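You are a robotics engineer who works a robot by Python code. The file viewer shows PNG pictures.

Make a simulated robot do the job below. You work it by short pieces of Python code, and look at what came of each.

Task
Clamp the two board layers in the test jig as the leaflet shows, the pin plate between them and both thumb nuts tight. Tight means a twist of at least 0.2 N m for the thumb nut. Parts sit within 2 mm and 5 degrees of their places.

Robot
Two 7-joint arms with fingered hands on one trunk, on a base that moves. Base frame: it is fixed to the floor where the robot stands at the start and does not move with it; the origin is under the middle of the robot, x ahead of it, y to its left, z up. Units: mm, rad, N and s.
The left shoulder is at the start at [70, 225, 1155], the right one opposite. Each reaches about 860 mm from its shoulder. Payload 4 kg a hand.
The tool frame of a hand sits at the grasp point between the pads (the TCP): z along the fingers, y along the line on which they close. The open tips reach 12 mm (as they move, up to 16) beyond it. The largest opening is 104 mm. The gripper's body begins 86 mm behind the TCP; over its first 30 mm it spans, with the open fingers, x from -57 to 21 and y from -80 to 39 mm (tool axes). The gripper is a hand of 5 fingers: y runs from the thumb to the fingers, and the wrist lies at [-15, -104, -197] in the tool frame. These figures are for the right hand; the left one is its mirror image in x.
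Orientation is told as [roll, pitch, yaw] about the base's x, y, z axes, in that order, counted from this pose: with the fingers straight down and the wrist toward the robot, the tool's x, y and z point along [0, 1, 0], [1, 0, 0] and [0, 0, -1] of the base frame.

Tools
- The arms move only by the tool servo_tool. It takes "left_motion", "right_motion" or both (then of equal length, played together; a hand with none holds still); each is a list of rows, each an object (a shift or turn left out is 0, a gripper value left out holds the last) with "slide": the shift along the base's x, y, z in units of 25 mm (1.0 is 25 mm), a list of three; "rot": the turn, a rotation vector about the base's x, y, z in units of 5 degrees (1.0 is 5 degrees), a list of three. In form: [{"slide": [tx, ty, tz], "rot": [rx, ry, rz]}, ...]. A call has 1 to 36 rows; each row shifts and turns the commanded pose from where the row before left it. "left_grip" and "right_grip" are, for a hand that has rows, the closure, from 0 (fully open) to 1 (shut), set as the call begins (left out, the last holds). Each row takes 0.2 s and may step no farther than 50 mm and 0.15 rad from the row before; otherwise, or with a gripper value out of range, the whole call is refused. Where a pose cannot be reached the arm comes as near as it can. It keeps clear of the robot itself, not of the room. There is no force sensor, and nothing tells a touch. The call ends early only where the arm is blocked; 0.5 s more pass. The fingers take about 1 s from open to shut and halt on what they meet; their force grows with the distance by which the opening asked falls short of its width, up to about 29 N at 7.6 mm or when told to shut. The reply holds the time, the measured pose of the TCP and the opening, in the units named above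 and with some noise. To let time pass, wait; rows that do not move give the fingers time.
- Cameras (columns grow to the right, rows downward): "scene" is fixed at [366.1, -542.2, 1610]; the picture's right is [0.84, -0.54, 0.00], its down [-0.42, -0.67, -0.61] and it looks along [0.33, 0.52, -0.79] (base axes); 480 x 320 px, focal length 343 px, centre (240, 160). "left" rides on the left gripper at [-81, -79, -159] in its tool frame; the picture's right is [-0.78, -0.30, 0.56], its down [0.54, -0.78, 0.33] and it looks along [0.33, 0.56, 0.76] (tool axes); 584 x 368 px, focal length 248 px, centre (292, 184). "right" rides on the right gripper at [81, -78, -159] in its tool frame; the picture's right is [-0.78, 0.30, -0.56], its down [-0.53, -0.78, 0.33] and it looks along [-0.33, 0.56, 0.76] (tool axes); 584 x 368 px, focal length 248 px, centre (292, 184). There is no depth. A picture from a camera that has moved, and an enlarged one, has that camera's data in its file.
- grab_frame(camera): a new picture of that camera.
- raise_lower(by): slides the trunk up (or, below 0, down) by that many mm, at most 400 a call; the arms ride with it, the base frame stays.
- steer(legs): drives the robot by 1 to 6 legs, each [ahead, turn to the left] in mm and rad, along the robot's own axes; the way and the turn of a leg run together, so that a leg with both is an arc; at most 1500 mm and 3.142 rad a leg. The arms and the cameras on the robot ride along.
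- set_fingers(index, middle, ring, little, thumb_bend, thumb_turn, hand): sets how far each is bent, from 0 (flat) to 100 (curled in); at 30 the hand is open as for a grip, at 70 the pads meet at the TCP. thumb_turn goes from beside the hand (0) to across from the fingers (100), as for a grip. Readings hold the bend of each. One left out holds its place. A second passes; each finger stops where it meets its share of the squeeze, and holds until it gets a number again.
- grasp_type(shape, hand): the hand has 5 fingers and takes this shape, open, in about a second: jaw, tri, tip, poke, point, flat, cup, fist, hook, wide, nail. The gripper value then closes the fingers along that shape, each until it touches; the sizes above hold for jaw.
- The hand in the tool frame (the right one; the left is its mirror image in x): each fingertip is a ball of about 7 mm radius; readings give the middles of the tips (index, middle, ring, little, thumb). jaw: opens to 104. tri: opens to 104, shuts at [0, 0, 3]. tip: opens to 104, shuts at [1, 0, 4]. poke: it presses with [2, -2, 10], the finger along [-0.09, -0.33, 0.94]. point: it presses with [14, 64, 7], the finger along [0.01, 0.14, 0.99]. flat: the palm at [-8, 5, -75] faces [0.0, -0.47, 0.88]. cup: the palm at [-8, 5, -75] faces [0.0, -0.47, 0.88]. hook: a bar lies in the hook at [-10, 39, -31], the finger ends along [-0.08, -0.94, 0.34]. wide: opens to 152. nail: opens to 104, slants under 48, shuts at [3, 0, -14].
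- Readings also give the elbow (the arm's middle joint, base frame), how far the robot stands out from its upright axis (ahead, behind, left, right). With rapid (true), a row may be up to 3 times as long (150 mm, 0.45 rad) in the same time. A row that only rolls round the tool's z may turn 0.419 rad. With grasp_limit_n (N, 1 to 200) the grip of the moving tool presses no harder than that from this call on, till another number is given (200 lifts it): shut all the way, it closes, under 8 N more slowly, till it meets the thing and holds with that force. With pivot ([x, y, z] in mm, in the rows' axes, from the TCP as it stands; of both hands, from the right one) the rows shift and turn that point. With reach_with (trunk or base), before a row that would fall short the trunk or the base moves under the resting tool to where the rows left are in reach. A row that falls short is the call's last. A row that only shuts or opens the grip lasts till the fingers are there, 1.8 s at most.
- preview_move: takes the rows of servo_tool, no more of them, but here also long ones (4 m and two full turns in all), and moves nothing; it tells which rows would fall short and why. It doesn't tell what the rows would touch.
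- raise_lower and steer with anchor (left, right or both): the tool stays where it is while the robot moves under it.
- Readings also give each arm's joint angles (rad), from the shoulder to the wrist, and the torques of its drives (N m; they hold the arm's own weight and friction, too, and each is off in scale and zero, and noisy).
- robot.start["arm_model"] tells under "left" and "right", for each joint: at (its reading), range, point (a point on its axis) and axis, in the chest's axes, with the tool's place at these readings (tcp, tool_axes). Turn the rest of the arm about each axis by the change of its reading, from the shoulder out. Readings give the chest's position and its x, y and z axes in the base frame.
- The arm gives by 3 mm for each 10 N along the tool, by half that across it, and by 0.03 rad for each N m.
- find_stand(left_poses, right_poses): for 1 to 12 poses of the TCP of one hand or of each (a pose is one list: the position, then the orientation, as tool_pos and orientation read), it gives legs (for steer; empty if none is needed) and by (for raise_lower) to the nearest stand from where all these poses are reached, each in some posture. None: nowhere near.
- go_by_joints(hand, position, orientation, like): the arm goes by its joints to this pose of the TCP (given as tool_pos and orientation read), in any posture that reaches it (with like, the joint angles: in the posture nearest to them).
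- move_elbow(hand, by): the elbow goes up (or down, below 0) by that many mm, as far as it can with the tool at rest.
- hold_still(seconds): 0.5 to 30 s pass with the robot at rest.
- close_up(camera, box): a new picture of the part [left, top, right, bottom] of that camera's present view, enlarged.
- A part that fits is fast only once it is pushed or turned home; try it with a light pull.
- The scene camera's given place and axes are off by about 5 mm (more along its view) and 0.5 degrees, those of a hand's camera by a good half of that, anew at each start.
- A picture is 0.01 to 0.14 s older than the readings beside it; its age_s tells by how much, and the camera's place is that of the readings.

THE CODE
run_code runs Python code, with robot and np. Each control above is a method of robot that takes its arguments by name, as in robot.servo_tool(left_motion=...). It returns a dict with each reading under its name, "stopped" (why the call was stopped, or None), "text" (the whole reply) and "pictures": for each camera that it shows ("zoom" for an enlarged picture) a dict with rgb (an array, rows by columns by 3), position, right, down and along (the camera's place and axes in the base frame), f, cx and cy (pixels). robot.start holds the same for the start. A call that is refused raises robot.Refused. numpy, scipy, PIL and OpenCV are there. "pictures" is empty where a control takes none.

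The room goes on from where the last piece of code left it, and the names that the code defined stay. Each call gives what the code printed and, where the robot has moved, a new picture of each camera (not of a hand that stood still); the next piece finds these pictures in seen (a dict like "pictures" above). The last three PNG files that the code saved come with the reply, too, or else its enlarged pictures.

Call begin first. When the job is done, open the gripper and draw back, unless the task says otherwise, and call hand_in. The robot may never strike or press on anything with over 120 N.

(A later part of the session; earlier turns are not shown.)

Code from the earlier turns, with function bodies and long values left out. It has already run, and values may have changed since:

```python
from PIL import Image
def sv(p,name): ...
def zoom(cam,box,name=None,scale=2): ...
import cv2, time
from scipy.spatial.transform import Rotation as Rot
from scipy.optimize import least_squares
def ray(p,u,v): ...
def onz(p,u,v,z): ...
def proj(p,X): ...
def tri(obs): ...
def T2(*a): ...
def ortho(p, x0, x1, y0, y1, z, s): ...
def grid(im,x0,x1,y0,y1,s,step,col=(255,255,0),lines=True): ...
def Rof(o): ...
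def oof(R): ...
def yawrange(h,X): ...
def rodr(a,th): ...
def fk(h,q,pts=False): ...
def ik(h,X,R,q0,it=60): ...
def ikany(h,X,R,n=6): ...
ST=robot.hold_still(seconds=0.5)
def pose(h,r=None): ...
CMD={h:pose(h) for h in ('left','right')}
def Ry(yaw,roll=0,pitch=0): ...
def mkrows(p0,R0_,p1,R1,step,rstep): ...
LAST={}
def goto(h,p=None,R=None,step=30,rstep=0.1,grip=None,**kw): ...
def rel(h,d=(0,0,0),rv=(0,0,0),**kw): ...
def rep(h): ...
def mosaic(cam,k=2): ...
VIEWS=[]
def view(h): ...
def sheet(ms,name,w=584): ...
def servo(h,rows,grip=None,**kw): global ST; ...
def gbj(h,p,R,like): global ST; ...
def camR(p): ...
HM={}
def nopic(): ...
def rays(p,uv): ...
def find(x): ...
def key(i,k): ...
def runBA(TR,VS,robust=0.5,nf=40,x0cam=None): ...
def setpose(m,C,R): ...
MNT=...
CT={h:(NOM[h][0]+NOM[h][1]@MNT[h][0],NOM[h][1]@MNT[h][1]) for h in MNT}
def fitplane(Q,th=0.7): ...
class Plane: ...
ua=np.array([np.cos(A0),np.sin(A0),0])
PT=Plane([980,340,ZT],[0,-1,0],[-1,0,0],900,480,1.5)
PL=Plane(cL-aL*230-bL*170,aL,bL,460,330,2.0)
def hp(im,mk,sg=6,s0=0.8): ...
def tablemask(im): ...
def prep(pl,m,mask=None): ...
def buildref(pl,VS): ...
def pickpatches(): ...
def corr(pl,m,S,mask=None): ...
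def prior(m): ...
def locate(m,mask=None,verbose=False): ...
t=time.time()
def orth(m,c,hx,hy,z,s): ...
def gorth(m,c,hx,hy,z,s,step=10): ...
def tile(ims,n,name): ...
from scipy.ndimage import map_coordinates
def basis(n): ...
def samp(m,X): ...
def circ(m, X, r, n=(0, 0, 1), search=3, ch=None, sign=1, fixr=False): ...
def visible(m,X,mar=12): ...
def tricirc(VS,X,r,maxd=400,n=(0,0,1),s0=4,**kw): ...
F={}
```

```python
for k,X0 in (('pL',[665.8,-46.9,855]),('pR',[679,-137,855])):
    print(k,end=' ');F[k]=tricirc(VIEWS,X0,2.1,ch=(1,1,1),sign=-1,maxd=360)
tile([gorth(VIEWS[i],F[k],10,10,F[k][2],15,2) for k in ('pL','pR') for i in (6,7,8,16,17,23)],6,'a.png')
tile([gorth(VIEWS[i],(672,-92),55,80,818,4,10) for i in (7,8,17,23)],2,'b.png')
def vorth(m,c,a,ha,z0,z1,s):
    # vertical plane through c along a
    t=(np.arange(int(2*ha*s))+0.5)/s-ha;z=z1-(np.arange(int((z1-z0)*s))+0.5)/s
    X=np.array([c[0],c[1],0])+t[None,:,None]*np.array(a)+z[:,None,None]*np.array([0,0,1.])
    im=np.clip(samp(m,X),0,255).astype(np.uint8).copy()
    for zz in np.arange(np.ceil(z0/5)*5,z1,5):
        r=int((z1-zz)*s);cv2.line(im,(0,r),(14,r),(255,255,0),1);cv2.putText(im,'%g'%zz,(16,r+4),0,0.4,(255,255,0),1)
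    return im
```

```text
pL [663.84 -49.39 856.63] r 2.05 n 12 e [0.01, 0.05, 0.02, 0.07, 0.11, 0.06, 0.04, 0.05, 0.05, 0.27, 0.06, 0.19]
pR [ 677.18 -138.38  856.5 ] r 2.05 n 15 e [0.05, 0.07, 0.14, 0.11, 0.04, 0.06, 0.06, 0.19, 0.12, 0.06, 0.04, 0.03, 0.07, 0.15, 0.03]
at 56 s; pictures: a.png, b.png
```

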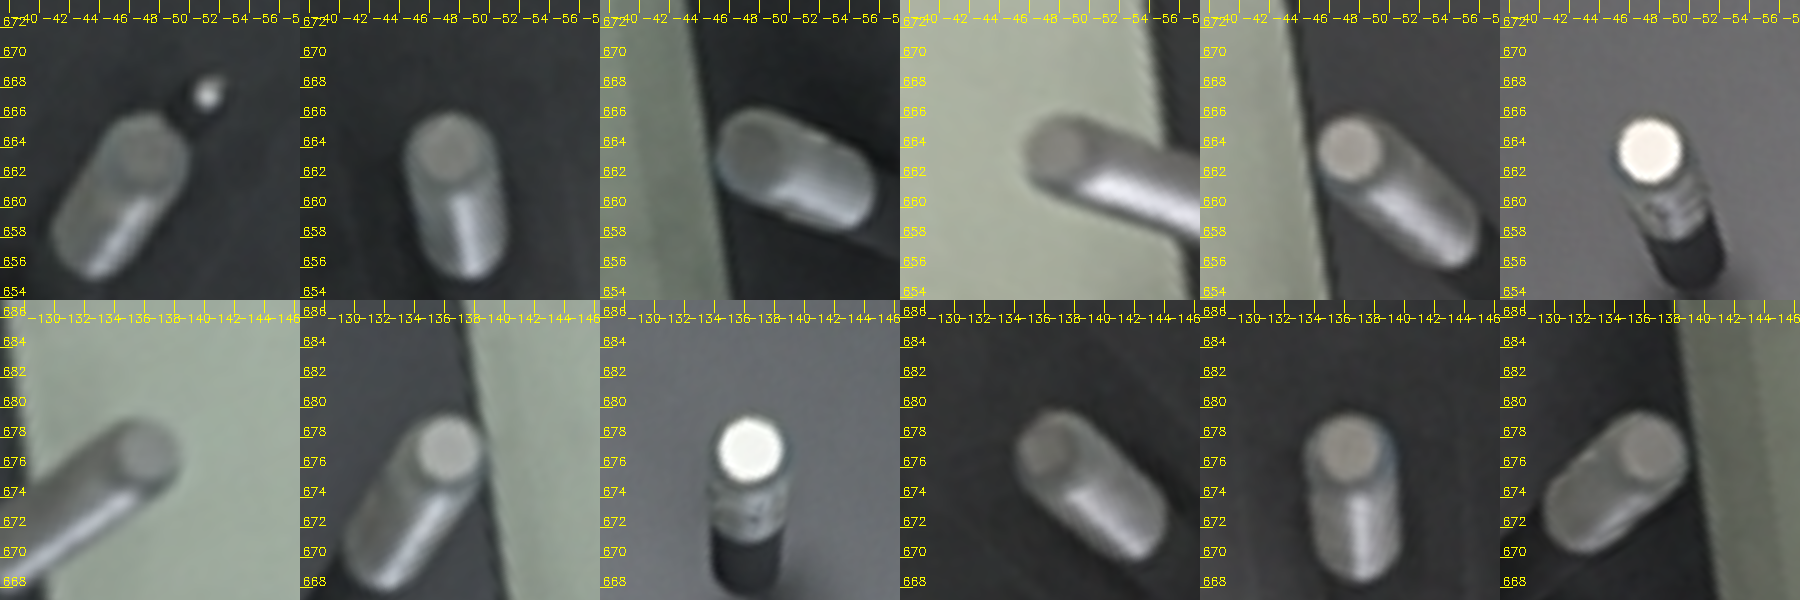

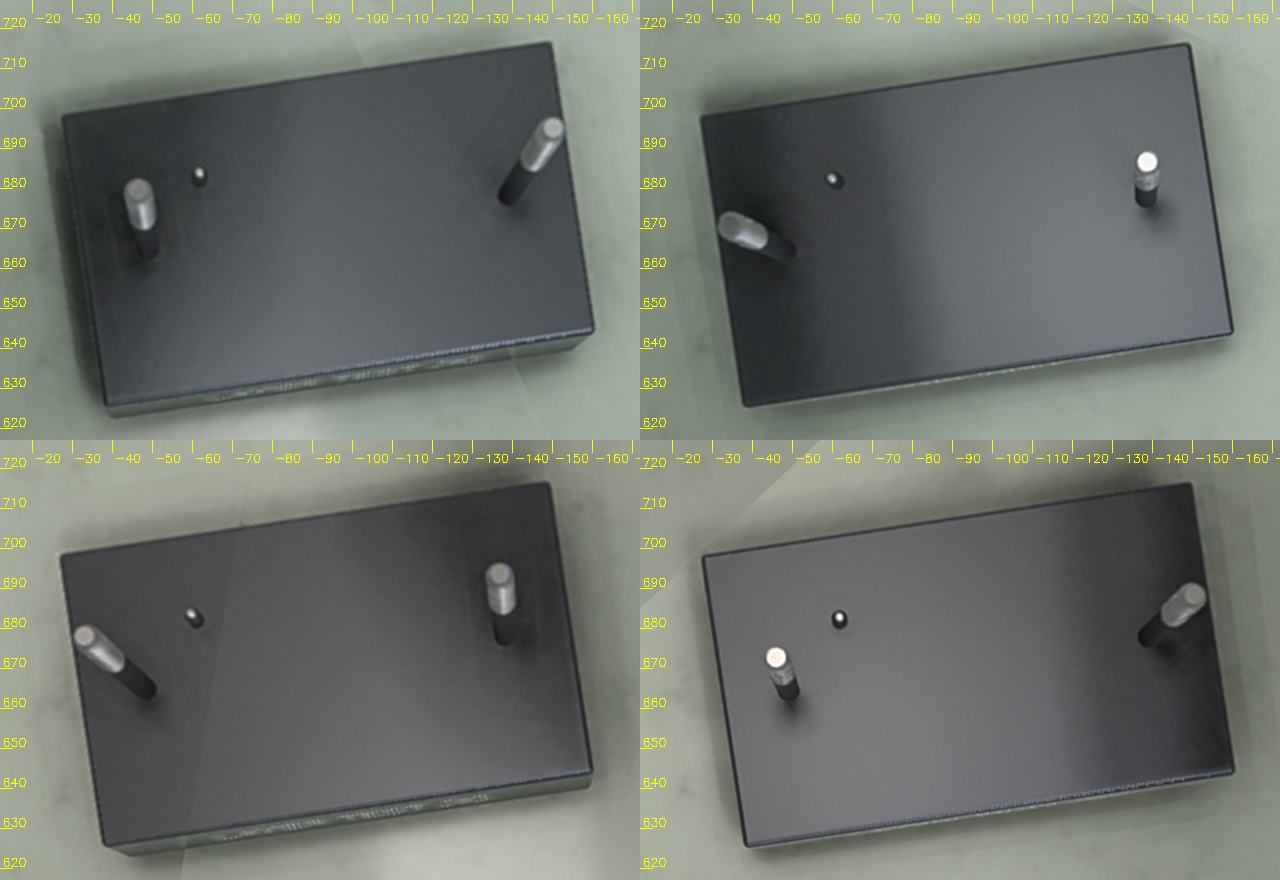

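```python
J=(F['pL']+F['pR'])/2;vj=F['pL']-F['pR'];vj[2]=0;vj/=np.linalg.norm(vj);uj=np.array([vj[1],-vj[0],0]);AJ=np.arctan2(uj[1],uj[0]);print(J,AJ)
def shape(h,s):
    global ST
    ST=robot.grasp_type(shape=s,hand=h)
def grip(h,g,n=1,**kw):
    return servo(h,[{'slide':[0,0,0]}]*n,grip=g,**kw)
PATH={}
for s in ('tri','tip','nail'):
    shape('left',s);PATH[s]=[]
    for g in (0,0.3,0.45,0.55,0.62,0.7,0.77,0.85,1.0):
        grip('left',g);ft=np.array(ST['left_fingertips']);PATH[s].append((g,ST['left_width'],ft))
        print(s,g,ST['left_width'],ft[0],ft[1],ft[2],ft[4],ST['left_bend'])
shape('left','nail');grip('left',0.68)
def fr(a,b):
    v=F[a]-F[b];v[2]=0;v/=np.linalg.norm(v);return (F[a]+F[b])/2,np.array([v[1],-v[0],0]),v
c,u,v=fr('tanL','tanR');c2,u2,v2=fr('redL','redR')
tile([vorth(VIEWS[4],c-22*u,v,60,798,835,8),vorth(VIEWS[5],c-22*u,v,60,798,835,8),vorth(VIEWS[14],c2-20*u2,v2,60,798,835,8),vorth(VIEWS[12],c2-20*u2,v2,60,798,835,8)],1,'a.png')
```

```text
[670.51 -93.88 856.57] 0.14874924490864921
tri 0 102.2 [-8.2 58.7  2.3] [ 8.5 59.6  4.6] [ 25.8  -7.5 -54.6] [ -0.7 -60.1   2.4] [31.0, 30.0, 95.0, 96.0, 30.0, 97.0]
tri 0.3 69.1 [-8.  42.1  4.5] [ 9.1 42.8  4.5] [ 25.5  -7.1 -55.5] [ -0.4 -42.3   2.5] [43.0, 42.0, 95.0, 96.0, 44.0, 99.0]
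tri 0.45 56.9 [-7.5 36.7  4.1] [ 8.  34.7  4. ] [ 24.3  -7.6 -55.5] [ -1.  -36.4   3.6] [48.0, 48.0, 95.0, 96.0, 48.0, 100.0]
tri 0.55 43.7 [-8.  28.7  3.6] [ 8.2 27.7  2.8] [ 24.7  -6.7 -55.8] [  0.  -27.4   3. ] [54.0, 54.0, 95.0, 97.0, 54.0, 100.0]
tri 0.62 37.7 [-9.5 26.2  4.1] [ 8.4 27.3  4.5] [ 24.9  -7.  -54.4] [  0.7 -27.    2.9] [55.0, 55.0, 95.0, 96.0, 56.0, 100.0]
tri 0.7 32.0 [-8.9 21.5  3. ] [ 9.7 21.8  3.4] [ 24.9  -7.  -54.4] [ -0.4 -22.4   2.5] [59.0, 58.0, 95.0, 96.0, 58.0, 100.0]
tri 0.77 24.4 [-7.6 19.5  3.8] [ 8.9 18.4  3.9] [ 24.7  -6.7 -56.2] [  0.3 -20.8   2.3] [61.0, 61.0, 95.0, 96.0, 62.0, 100.0]
tri 0.85 14.9 [-8.4 11.9  2.1] [ 8.7 12.7  3. ] [ 24.7  -6.7 -56.2] [ -1.6 -10.3   0.9] [67.0, 67.0, 96.0, 97.0, 65.0, 100.0]
tri 1.0 0.1 [-9.   2.4  4.1] [8.8 2.4 4.2] [ 24.8  -6.4 -57.3] [ 0.4 -3.5  1.5] [71.0, 71.0, 96.0, 97.0, 71.0, 100.0]
tip 0 102.8 [-0.5 56.4  3.2] [  9.   -4.2 -46.9] [ 24.6  -7.2 -54.8] [ -0.1 -60.6   2. ] [31.0, 93.0, 95.0, 96.0, 33.0, 97.0]
tip 0.3 69.8 [-0.5 43.3  4.1] [  9.   -4.2 -46.9] [ 24.6  -7.2 -54.8] [ -0.2 -44.    3.3] [42.0, 93.0, 95.0, 96.0, 44.0, 100.0]
tip 0.45 55.4 [ 0.2 35.3  3.3] [  9.   -4.2 -46.9] [ 24.6  -7.2 -54.8] [ -0.3 -36.    2.6] [48.0, 93.0, 95.0, 96.0, 50.0, 100.0]
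tip 0.55 45.7 [-0.3 30.3  4.4] [  9.   -4.2 -46.9] [ 24.6  -7.2 -54.8] [ -0.5 -30.4   2.5] [52.0, 93.0, 95.0, 96.0, 53.0, 100.0]
tip 0.62 36.2 [ 0.  26.4  3.6] [  9.   -4.2 -46.9] [ 24.6  -7.2 -54.8] [  0.  -27.3   3.2] [54.0, 93.0, 95.0, 96.0, 56.0, 100.0]
tip 0.7 30.2 [ 0.  22.9  3.7] [  9.1  -4.6 -48.5] [ 25.1  -6.6 -55.9] [ -0.4 -23.9   3.3] [57.0, 93.0, 95.0, 96.0, 58.0, 100.0]
tip 0.77 22.0 [-1.  11.6  2.5] [  9.1  -4.6 -48.5] [ 25.7  -7.3 -57.4] [ -1.7 -13.7   1. ] [68.0, 94.0, 96.0, 97.0, 62.0, 100.0]
tip 0.85 15.5 [-0.6 13.1  3.3] [  9.1  -4.6 -48.5] [ 24.1  -7.  -55.1] [ -0.1 -14.3   1.8] [66.0, 93.0, 95.0, 96.0, 64.0, 100.0]
tip 1.0 0.0 [-2.3  3.   3.8] [  8.7  -3.5 -50.4] [ 25.   -7.6 -57.9] [ 1.7 -4.3  2.3] [70.0, 95.0, 97.0, 98.0, 70.0, 100.0]
nail 0 96.6 [-0.2 56.8  3.1] [  8.7  -4.2 -47.1] [ 24.2  -6.6 -56.2] [ -0.3 -58.7   2.4] [31.0, 93.0, 95.0, 96.0, 34.0, 99.0]
nail 0.3 71.9 [-0.5 43.7  4.5] [  8.7  -4.2 -47.1] [ 24.8  -6.7 -54.9] [  0.2 -42.7   2.9] [42.0, 93.0, 95.0, 97.0, 43.0, 100.0]
nail 0.45 56.9 [ 0.  35.2 -6.8] [  8.7  -4.2 -47.1] [ 24.5  -7.1 -55.9] [ -0.1 -35.4  -8. ] [53.0, 93.0, 95.0, 96.0, 38.0, 100.0]
nail 0.55 45.5 [ -0.9  29.6 -13.1] [  8.7  -4.2 -47.1] [ 24.5  -7.1 -55.9] [ -0.7 -30.4 -15. ] [62.0, 93.0, 95.0, 96.0, 39.0, 100.0]
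nail 0.62 37.7 [ -1.4  25.2 -13.5] [  8.7  -4.2 -47.1] [ 24.5  -7.1 -55.9] [ -0.9 -25.3 -15.2] [65.0, 93.0, 95.0, 97.0, 45.0, 100.0]
nail 0.7 29.8 [ -2.3  22.2 -13. ] [  8.7  -4.2 -47.1] [ 24.7  -6.9 -54.7] [ -1.9 -22.3 -14.9] [70.0, 93.0, 95.0, 96.0, 50.0, 100.0]
nail 0.77 24.0 [ -3.3  19.  -13.4] [  8.7  -4.2 -47.1] [ 24.7  -6.9 -54.7] [ -2.7 -19.3 -15.2] [71.0, 93.0, 95.0, 96.0, 50.0, 100.0]
nail 0.85 14.7 [ -2.1  13.9 -14.1] [  8.7  -4.2 -47.1] [ 24.7  -6.9 -54.7] [ -3.1 -16.4 -15. ] [73.0, 93.0, 95.0, 96.0, 50.0, 100.0]
nail 1.0 0.0 [ -5.    3.9 -13.9] [  8.4  -4.4 -48.1] [ 24.8  -7.6 -55.9] [ -2.9  -7.  -14.3] [76.0, 93.0, 95.0, 97.0, 50.0, 100.0]
at 88 s; pictures: scene, left, a.png
```

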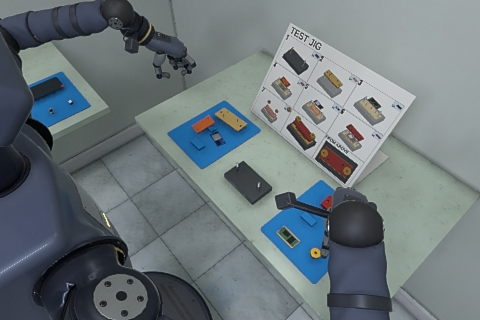

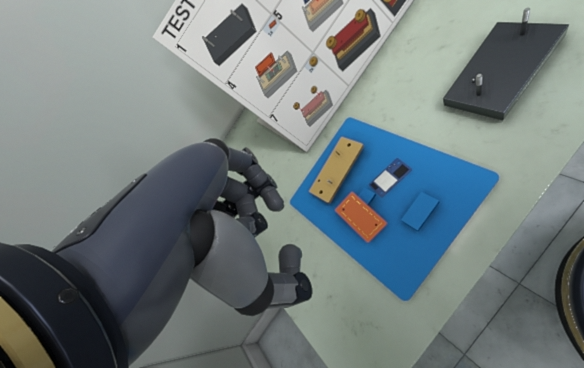

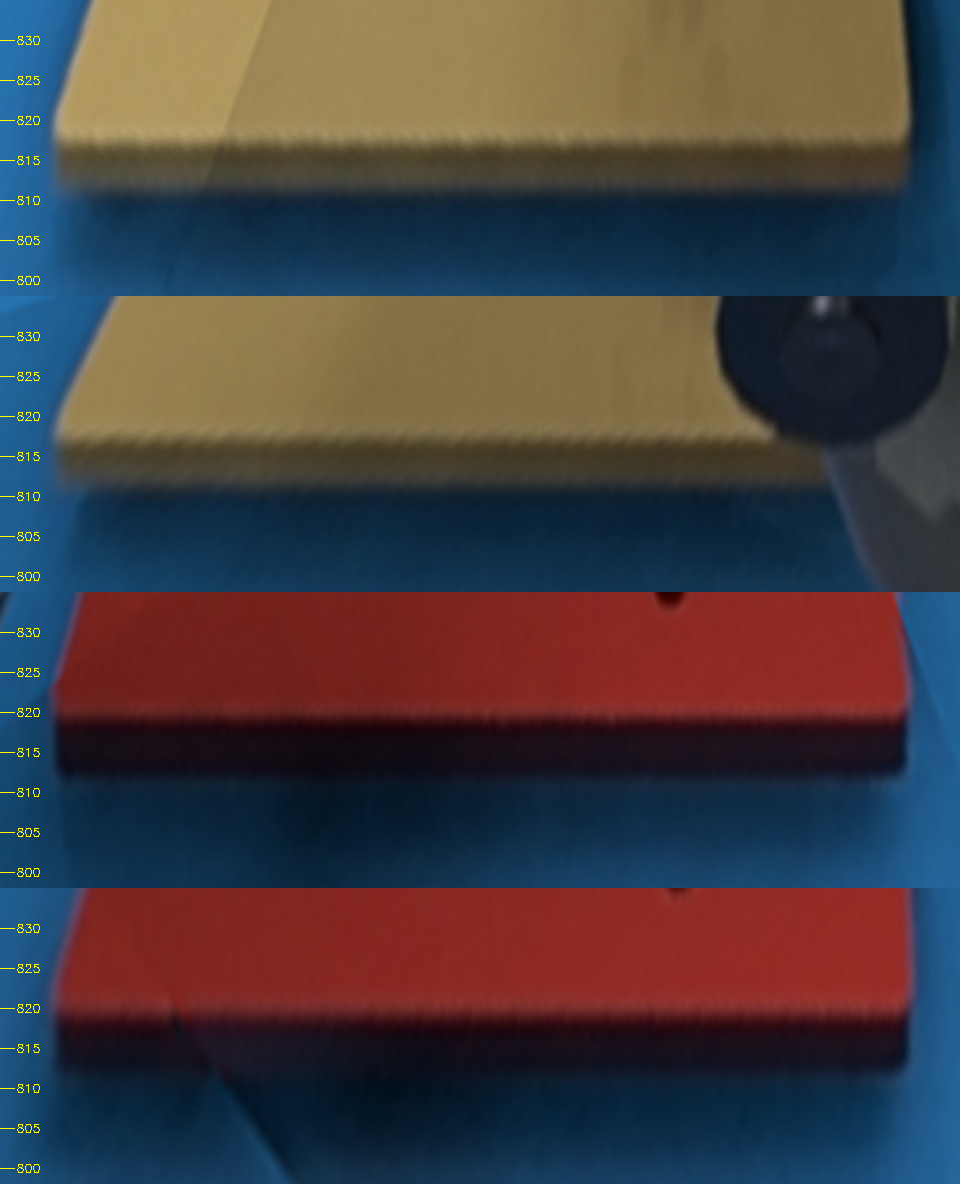

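```python
def look(h,mask=None,v=False):
    m=mosaic(h);m['tool']=pose(h);m['cmd']=CMD[h];locate(m,mask,v);LAST[h]=m;return m
def terr(m,p,R):
    return np.array(p)-m['T'][0],Rot.from_matrix(R@m['T'][1].T).as_rotvec()
shape('left','tri');grip('left',0.36)
cT,uT,vT=fr('tanL','tanR');yT=np.arctan2(uT[1],uT[0]);print(cT,yT)
goto('left',[cT[0]-30,cT[1],920],Ry(yT))
tp=np.r_[cT[:2],860];goto('left',tp,Ry(yT),step=15)
for i in range(4):
    m=look('left');e,r=terr(m,tp,Ry(yT));print(m['loc'],e,r*1000,'read',tp-pose('left')[0])
    if i<3: rel('left',e,r)
sv(m,'a.png')
```

```text
[755.22 140.31 817.38] 0.23565192307895605
(11, 21, 0.15) [1.24 0.75 0.82] [-3.12 -5.01  0.31] read [ 0.72 -0.09  1.5 ]
(12, 21, 0.11) [ 0.26 -0.16 -0.03] [ 1.2   3.03 -0.5 ] read [-0.18 -0.99  0.7 ]
(11, 21, 0.13) [-0.03  0.23 -0.31] [ 1.09  2.84 -0.69] read [-0.48 -0.69  0.5 ]
(11, 21, 0.13) [ 0.03  0.17 -0.45] [ 1.45  2.63 -0.15] read [-0.48 -0.69  0.4 ]
at 94 s; pictures: scene, left, a.png
```

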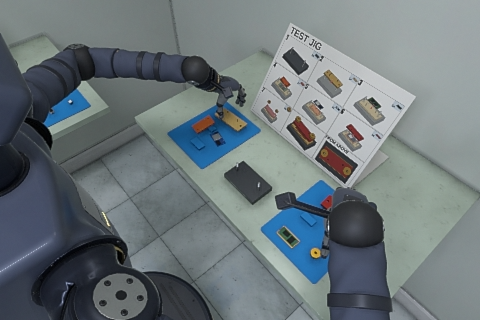

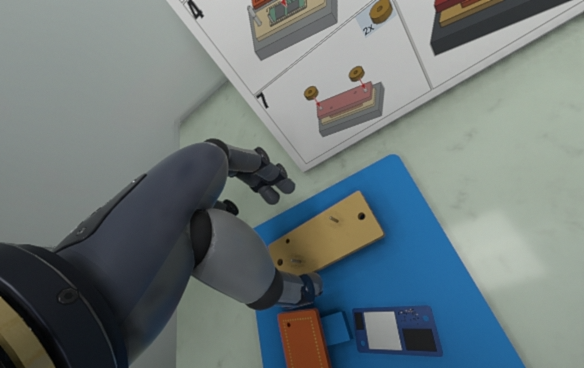

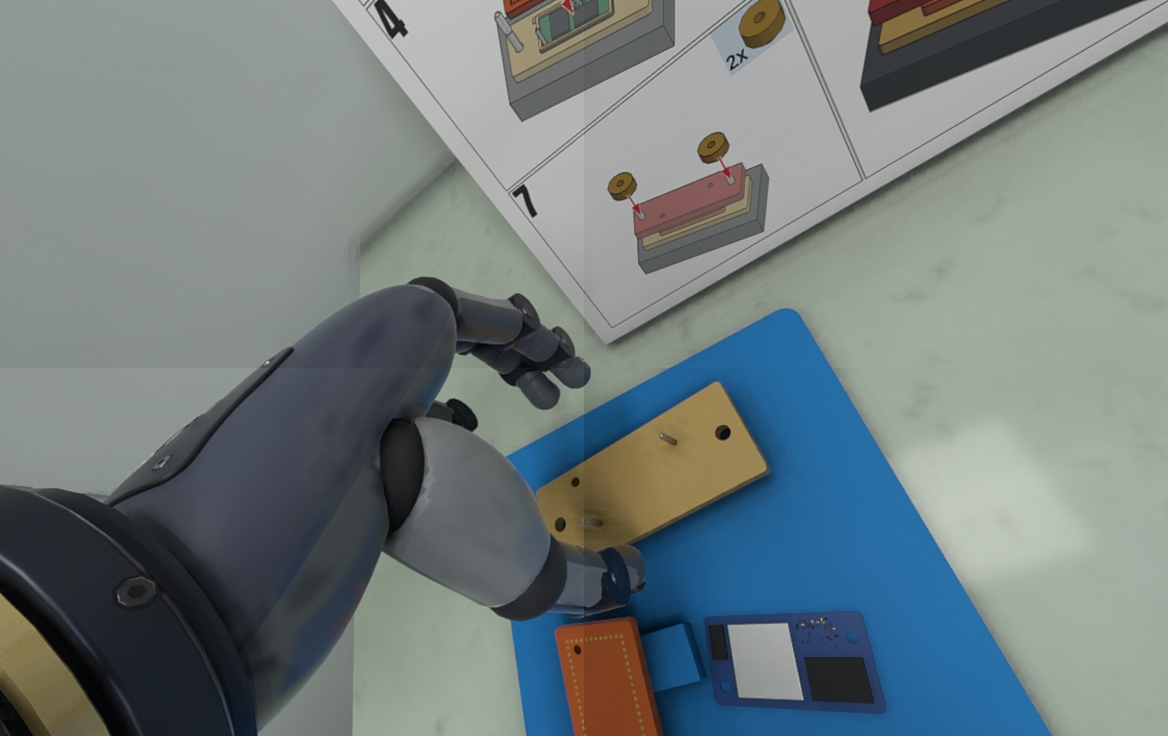

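```python
rel('left',[0,0,-30],step=10)
m=look('left');e,r=terr(m,np.r_[cT[:2],818],Ry(yT));print(m['loc'],e,r*1000)
rel('left',e,r*0.5,step=4)
m=look('left');e,r=terr(m,np.r_[cT[:2],818],Ry(yT));print(m['loc'],e,r*1000);print(ST['left_fingertips'])
sv(m,'a.png')
zoom('scene',[195,85,265,140],'b.png');
```

```text
(5, 12, 0.12) [ -0.84  -0.13 -11.94] [1.35 1.91 0.56]
(4, 10, 0.13) [ 0.14 -0.25 -0.36] [-3.77 -3.47  0.04]
[[-8.2, 40.3, 4.1], [9.2, 40.6, 4.7], [24.8, -7.6, -55.9], [36.8, -9.6, -61.3], [1.0, -41.0, 3.3]]
at 96 s; pictures: scene, left, a.png, b.png
```

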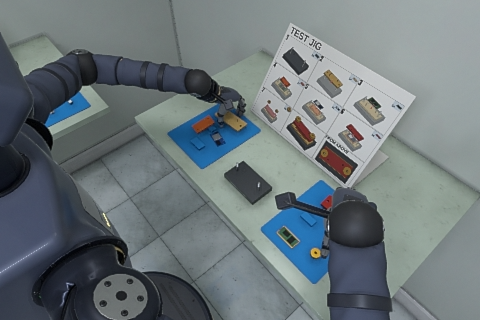

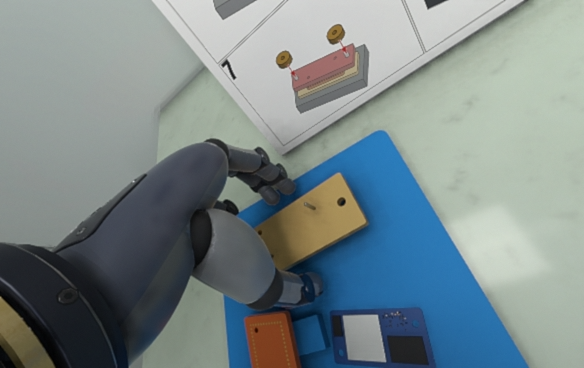

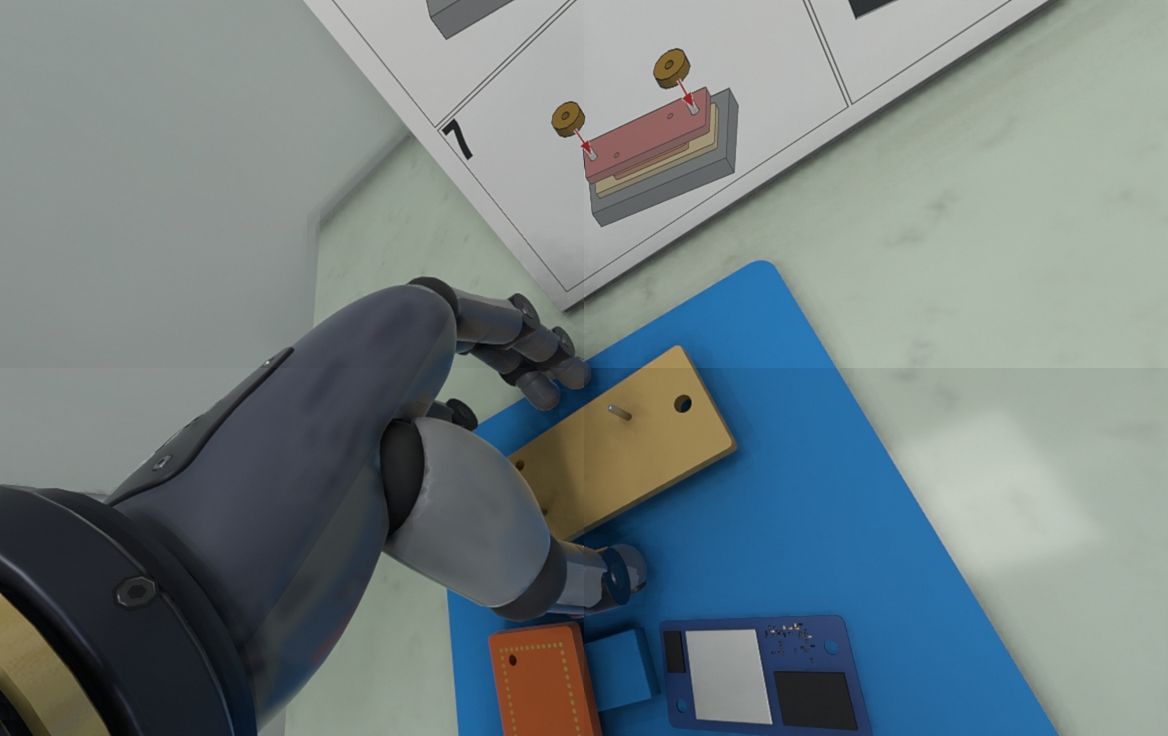

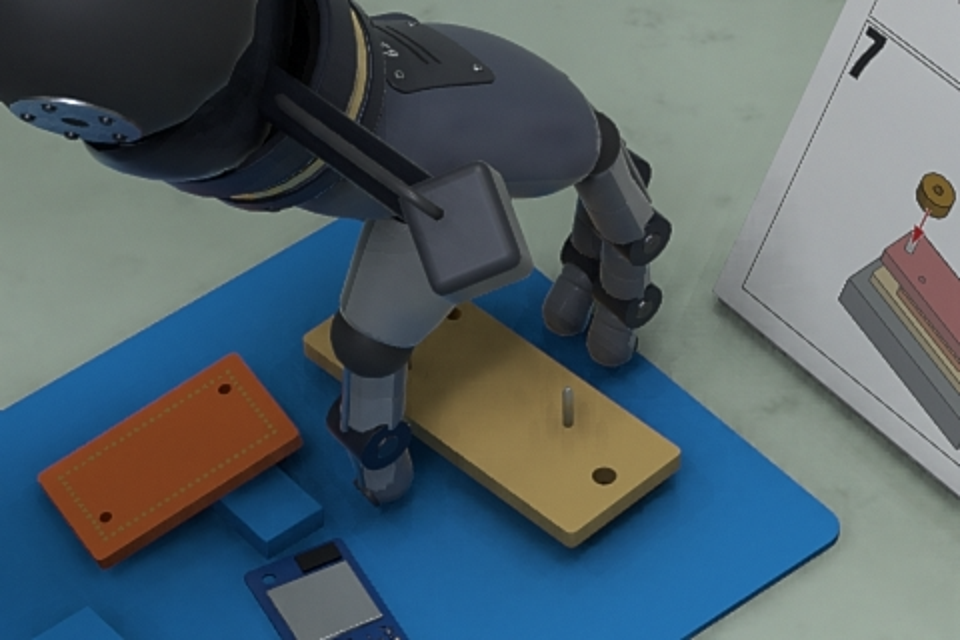

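```python
grip('left',1.0,grasp_limit_n=12);print(ST['left_width'],ST['left_fingertips'],ST['left_bend'])
m=look('left');print(m['T'][0])
c=circ(m,F['tanR'],3.2,ch=(1,0,0));print(c['X']-F['tanR'],c['res'])
rel('left',[0,0,24],step=6);print(ST['left_width'],ST['left_fingertips'])
m=look('left');print(m['T'][0])
sv(m,'a.png')
zoom('scene',[195,85,265,140],'b.png');
```

```text
39.1 [[-9.0, 25.2, 4.0], [8.0, 25.8, 3.8], [25.4, -6.8, -58.0], [36.3, -8.2, -64.3], [0.4, -28.7, 3.0]] [56.0, 56.0, 97.0, 98.0, 55.0, 100.0]
[755.22 140.65 818.07]
[-1.24 -0.38  0.  ] 0.021425714143670227
37.8 [[-9.4, 25.1, 3.8], [8.9, 24.8, 4.0], [24.7, -4.5, -65.2], [37.2, -6.1, -69.7], [0.4, -28.7, 3.0]]
[755.02 140.58 842.55]
at 99 s; pictures: scene, left, a.png, b.png
```

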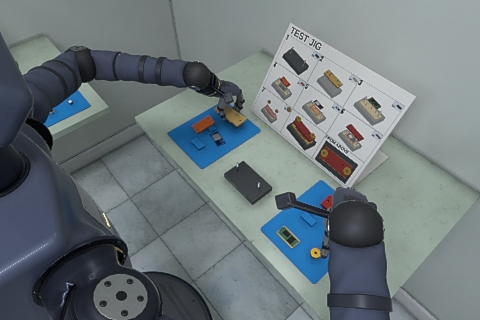

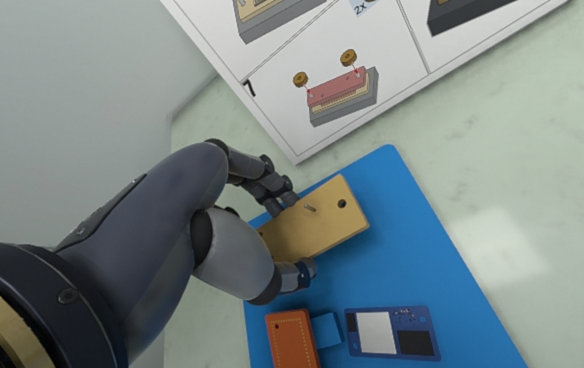

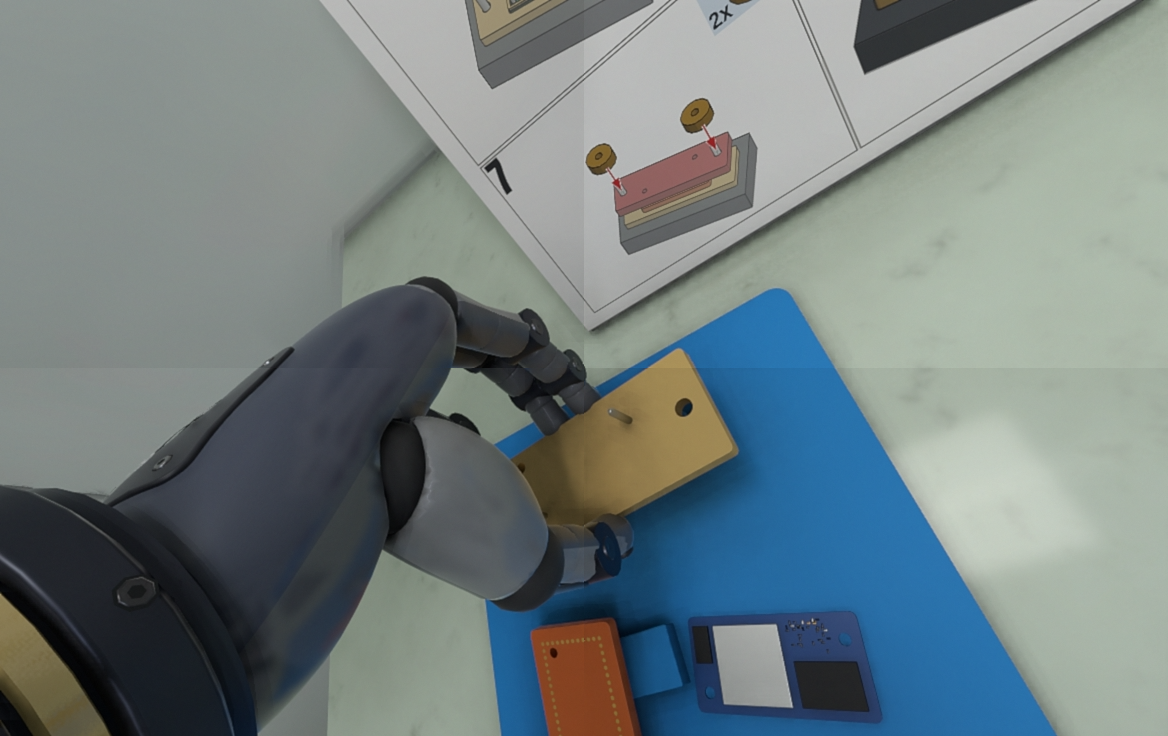

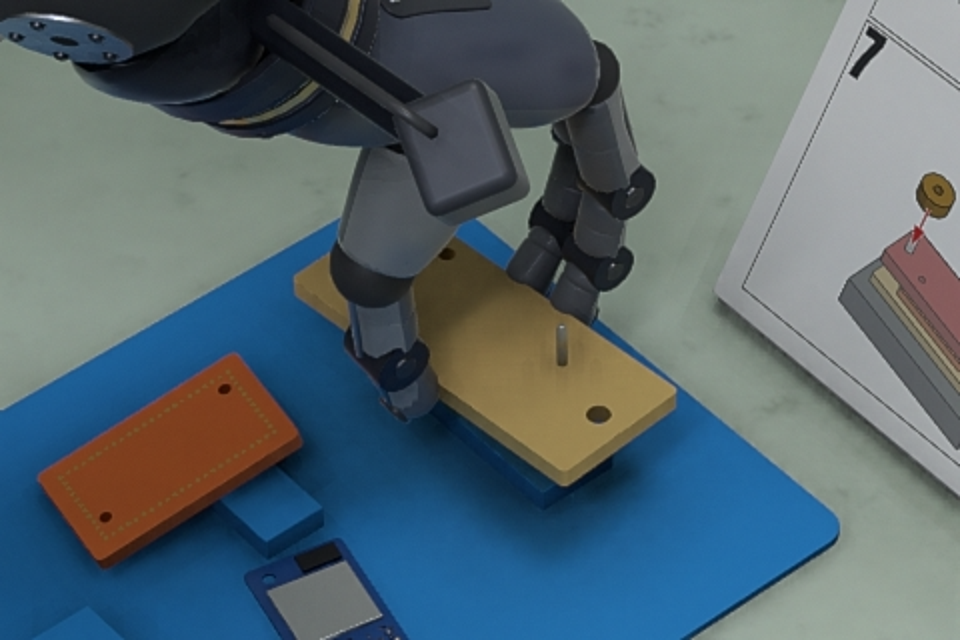

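```python
def zoomat(m,X,k=5):
    cam=m['cam'];u,v=proj(m,X)/2;bw=584/k;bh=368/k
    l=int(np.clip(round(u-bw/2),0,584-int(bw)));t_=int(np.clip(round(v-bh/2),0,368-int(bh)))
    p=dict(robot.close_up(camera=cam,box=[l,t_,l+int(bw),t_+int(bh)])['pictures']['zoom'])
    p['cam']=cam;p['f']=p['f']*MNT[cam][2];setpose(p,m['position'],camR(m));return p
rel('left',[0,0,50],step=12)
goto('left',[J[0],J[1],892],Ry(AJ),step=20)
goto('left',[J[0],J[1],874],Ry(AJ),step=8);rep('left')
shape('right','tri');grip('right',0.36)
goto('right',[800,-325,900],Ry(0.9));rep('right')
mL=look('left',v=True);mR=look('right',v=True);print(mL['T'][0],mR['position'])
sv(mL,'a.png');sv(mR,'b.png')
```

```text
left pos [669.1 -94.3 873.3] ori [0.001, -0.001, 0.149] err [-1.41 -0.42 -0.7 ] [ 1.14 -0.84  0.25] w 37.3 q [ 1.15  0.35 -1.41  1.96  0.56 -1.69  1.46]
right pos [ 801.2 -323.6  901.7] ori [-0.002, 0.001, 0.895] err [1.2 1.4 1.7] [-2.03 -0.94 -5.  ] w 66.0 q [ 1.03  0.93 -0.97  1.63  1.38 -1.1  -0.2 ]
loc left (23, 74, 0.08) corr [ 0.38  0.3  -0.32  0.15 -0.15  0.57]
loc right (36, 58, 0.08) corr [ 0.26  0.32 -0.55 -0.48  0.04  0.1 ]
[669.92 -94.64 873.59] [ 691.01 -330.94 1058.74]
at 109 s; pictures: scene, right, left, a.png, b.png
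```

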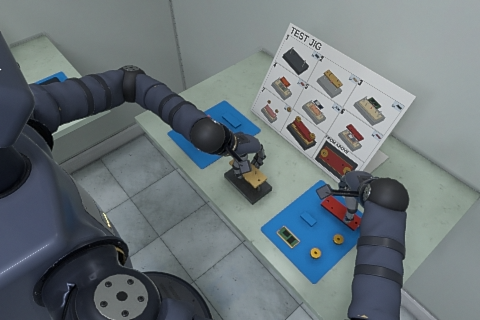

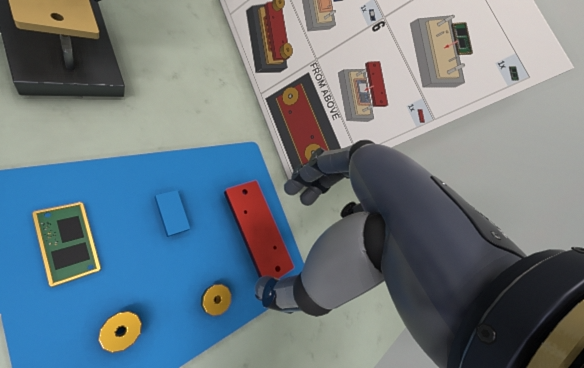

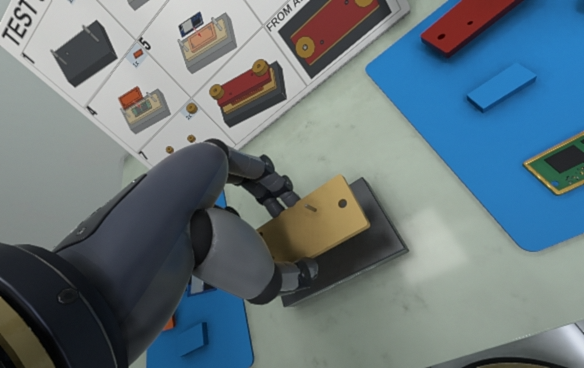

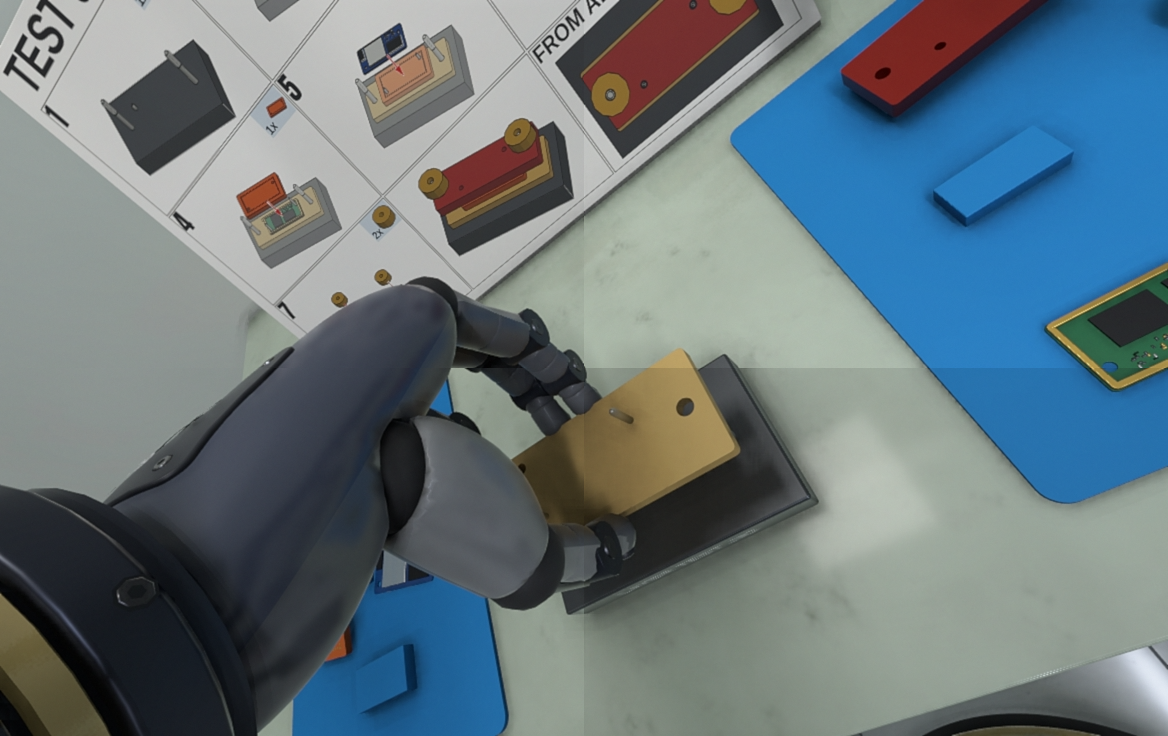

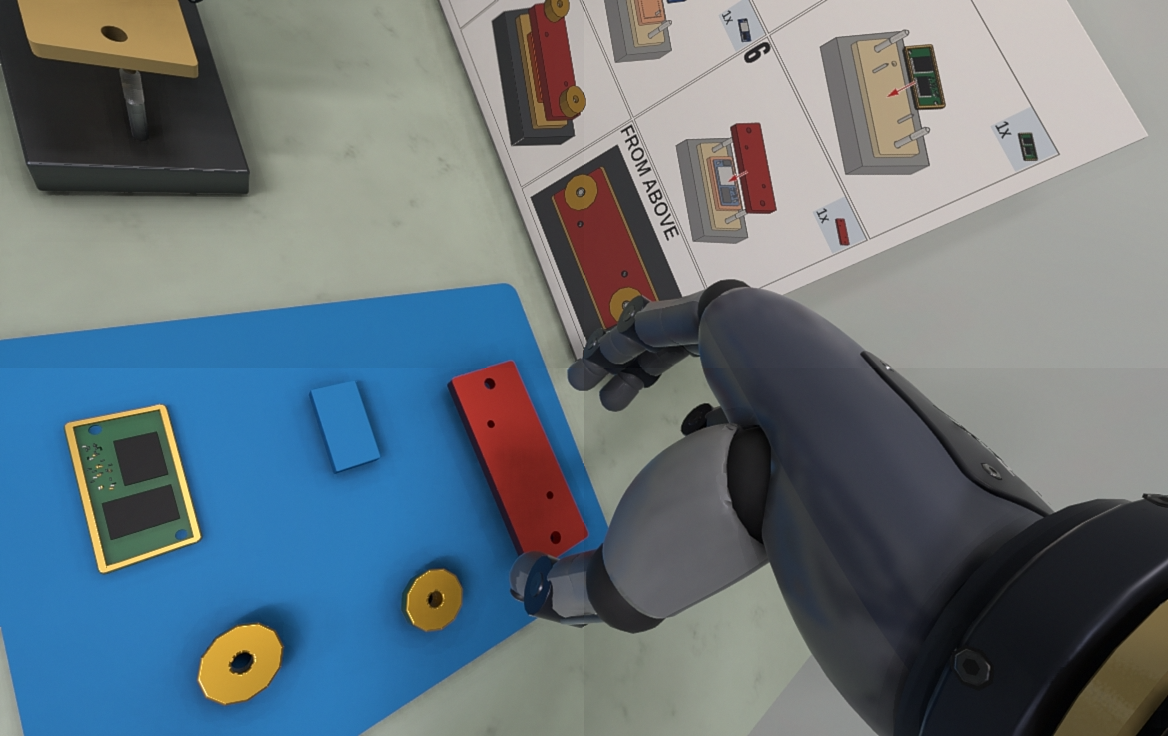

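```python
def campose(h,C,yaw,pitch,roll=0):
    R=Rof([roll,pitch,yaw]);return np.array(C,float)-R@CT[h][0],R
def camsim(h,p,R):
    Rc=R@CT[h][1];return dict(position=p+R@CT[h][0],right=Rc[:,0],down=Rc[:,1],along=Rc[:,2],f=248,cx=292,cy=184)
for yaw,pit in ((1.3,-0.2),(1.3,-0.35),(1.45,-0.3)):
    p,R=campose('right',[695,-320,1040],yaw,pit);print(yaw,pit,p,proj(camsim('right',p,R),np.array([F['pL'],F['pR']])).ravel())
p,R=campose('right',[695,-320,1040],1.3,-0.3)
def prev(h,p,R):
    r=robot.preview_move(**{h+'_motion':mkrows(*CMD[h],p,R,40,0.14)});return r['text']
print(prev('right',p,R))
```

```text
1.3 -0.2 [ 800.81 -240.7   900.05] [152.32  47.97 138.68 108.46]
1.3 -0.35 [ 806.09 -221.68  917.27] [127.31  85.17 111.28 144.17]
1.45 -0.3 [ 789.39 -212.43  911.2 ] [176.03  93.08 155.45 145.45]
every row is in reach
right fingertips at the last pose, as now bent (base frame): [[806.0, -186.0, 919.0], [824.0, -190.0, 920.0], [822.0, -257.0, 962.0], [833.0, -262.0, 968.0], [794.0, -264.0, 896.0]]
at 109 s; pictures: scene
```

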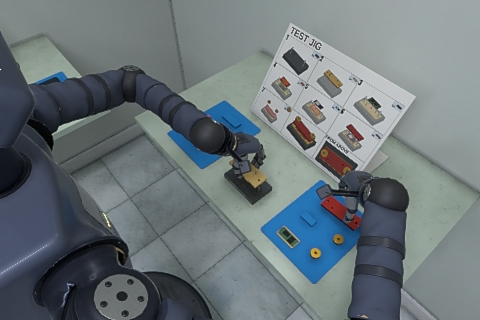

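```python
goto('right',p,R);rep('right');OBS_R=(p,R)
def pframe(c,yaw): return np.array(c,float),Rot.from_euler('z',yaw).as_matrix()
# part models: origin = top-face centre, x forward(u), y left(v)
RT=Rot.from_euler('z',yT).as_matrix()
MOD={'tan':[(RT.T@(F[k]-cT)*[1,1,0],r,(1,0,0)) for k,r in (('tanL',3.2),('tanR',3.2),('tanK',2.3))]}
print(MOD)
def fitpart(name,T0,ims,search=3,sig=(3,0.05),verbose=True,skip=()):
    p0,R0_=T0;x=np.zeros(6);T=T0
    for S in (search,0.8):
        obs=[]
        for ii,m in enumerate(ims):
            for k,(q,r,ch) in enumerate(MOD[name]):
                X=T[0]+T[1]@q
                if (ii,k) in skip or not visible(m,X,10): continue
                c=circ(m,X,r,n=T[1][:,2],search=S,ch=ch)
                if c and c['res']<0.08 and abs(c['r']-r)<0.25 and c['w']>0.15: obs.append((m,q,c['uv'],ii,k,c))
        def res(x):
            R=Rot.from_rotvec(x[3:]).as_matrix()@R0_;p=p0+x[:3]
            return np.r_[np.concatenate([(proj(m,p+R@q)-uv)*np.linalg.norm(m['position']-p)/m['f']/0.07 for m,q,uv,*_ in obs]+[np.zeros(0)]),x[:3]/sig[0],x[3:]/sig[1]]
        s=least_squares(res,x,loss='soft_l1',x_scale=[1,1,1,.02,.02,.02]);x=s.x
        T=(p0+x[:3],Rot.from_rotvec(x[3:]).as_matrix()@R0_)
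    if verbose:
        print(name,'obs',[(o[3],o[4],round(o[5]['r'],2)) for o in obs],'res mm',s.fun[:2*len(obs)]*0.07)
        sd=np.sqrt(np.diag(np.linalg.pinv(s.jac.T@s.jac)));print('  sd',sd[:3],sd[3:]*1000)
    return T
def draw(m,name,T,scale=2,extra=()):
    im=cv2.resize(np.asarray(m['rgb']).astype(np.uint8),None,fx=scale,fy=scale,interpolation=cv2.INTER_CUBIC)
    th=np.linspace(0,2*np.pi,16,endpoint=False)
    if name:
      for q,r,ch in MOD[name]:
        for uv in proj(m,T[0]+(q+r*np.c_[np.cos(th),np.sin(th),0*th])@T[1].T): cv2.circle(im,tuple(np.round(uv*scale-0.5).astype(int).tolist()),1,(0,255,0),-1)
    for X in extra: cv2.drawMarker(im,tuple(np.round(proj(m,X)*scale-0.5).astype(int).tolist()),(255,0,255),cv2.MARKER_CROSS,10,1)
    return im
def injig(T):
    Rj=Rot.from_euler('z',AJ).as_matrix()
    return 'off(u,v) %s z %.2f rot(mrad about u,v,z) %s'%((Rj.T@(T[0]-J))[:2],T[0][2],Rot.from_matrix(Rj.T@T[1]).as_rotvec()*1000)
mL=look('left',v=True);mR=look('right',v=True)
T0=pframe(mL['T'][0]+[-1.2,-0.3,-0.7],AJ)
zL=zoomat(mL,T0[0],3);zR=zoomat(mR,T0[0],4.5)
T=fitpart('tan',T0,[zL,zR]);print(injig(T))
Image.fromarray(draw(zL,'tan',T)).save('a.png');Image.fromarray(draw(zR,'tan',T,extra=[F['pL'],F['pR']])).save('b.png')
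```

```text
right pos [ 804.8 -226.2  910.3] ori [-0.005, -0.303, 1.297] err [ 0.39  1.54 -0.9 ] [ 1.61 -5.41 -4.48] w 66.0 q [ 0.95  0.75 -0.86  1.48  1.7  -1.01 -0.76]
{'tan': [(array([-0.  , 45.02,  0.  ]), 3.2, (1, 0, 0)), (array([  0.  , -45.02,  -0.  ]), 3.2, (1, 0, 0)), (array([14.96, 29.98, -0.  ]), 2.3, (1, 0, 0))]}
loc left (24, 74, 0.07) corr [ 0.3   0.29 -0.29  0.27 -0.5   0.51]
loc right (42, 82, 0.09) corr [ 0.71 -0.29 -0.33  0.84  2.04  0.52]
tan obs [(0, 1, np.float64(3.38)), (0, 2, np.float64(2.4)), (1, 0, np.float64(3.37)), (1, 1, np.float64(3.38)), (1, 2, np.float64(2.42))] res mm [ 0.04  0.    0.01  0.04  0.05  0.01  0.02 -0.01 -0.03 -0.02]
  sd [0.03 0.07 0.07] [1.03 5.99 0.65]
off(u,v) [-3.02 -1.63] z 873.28 rot(mrad about u,v,z) [-11.44  -4.12   0.53]
at 110 s; pictures: scene, right, a.png, b.png
```

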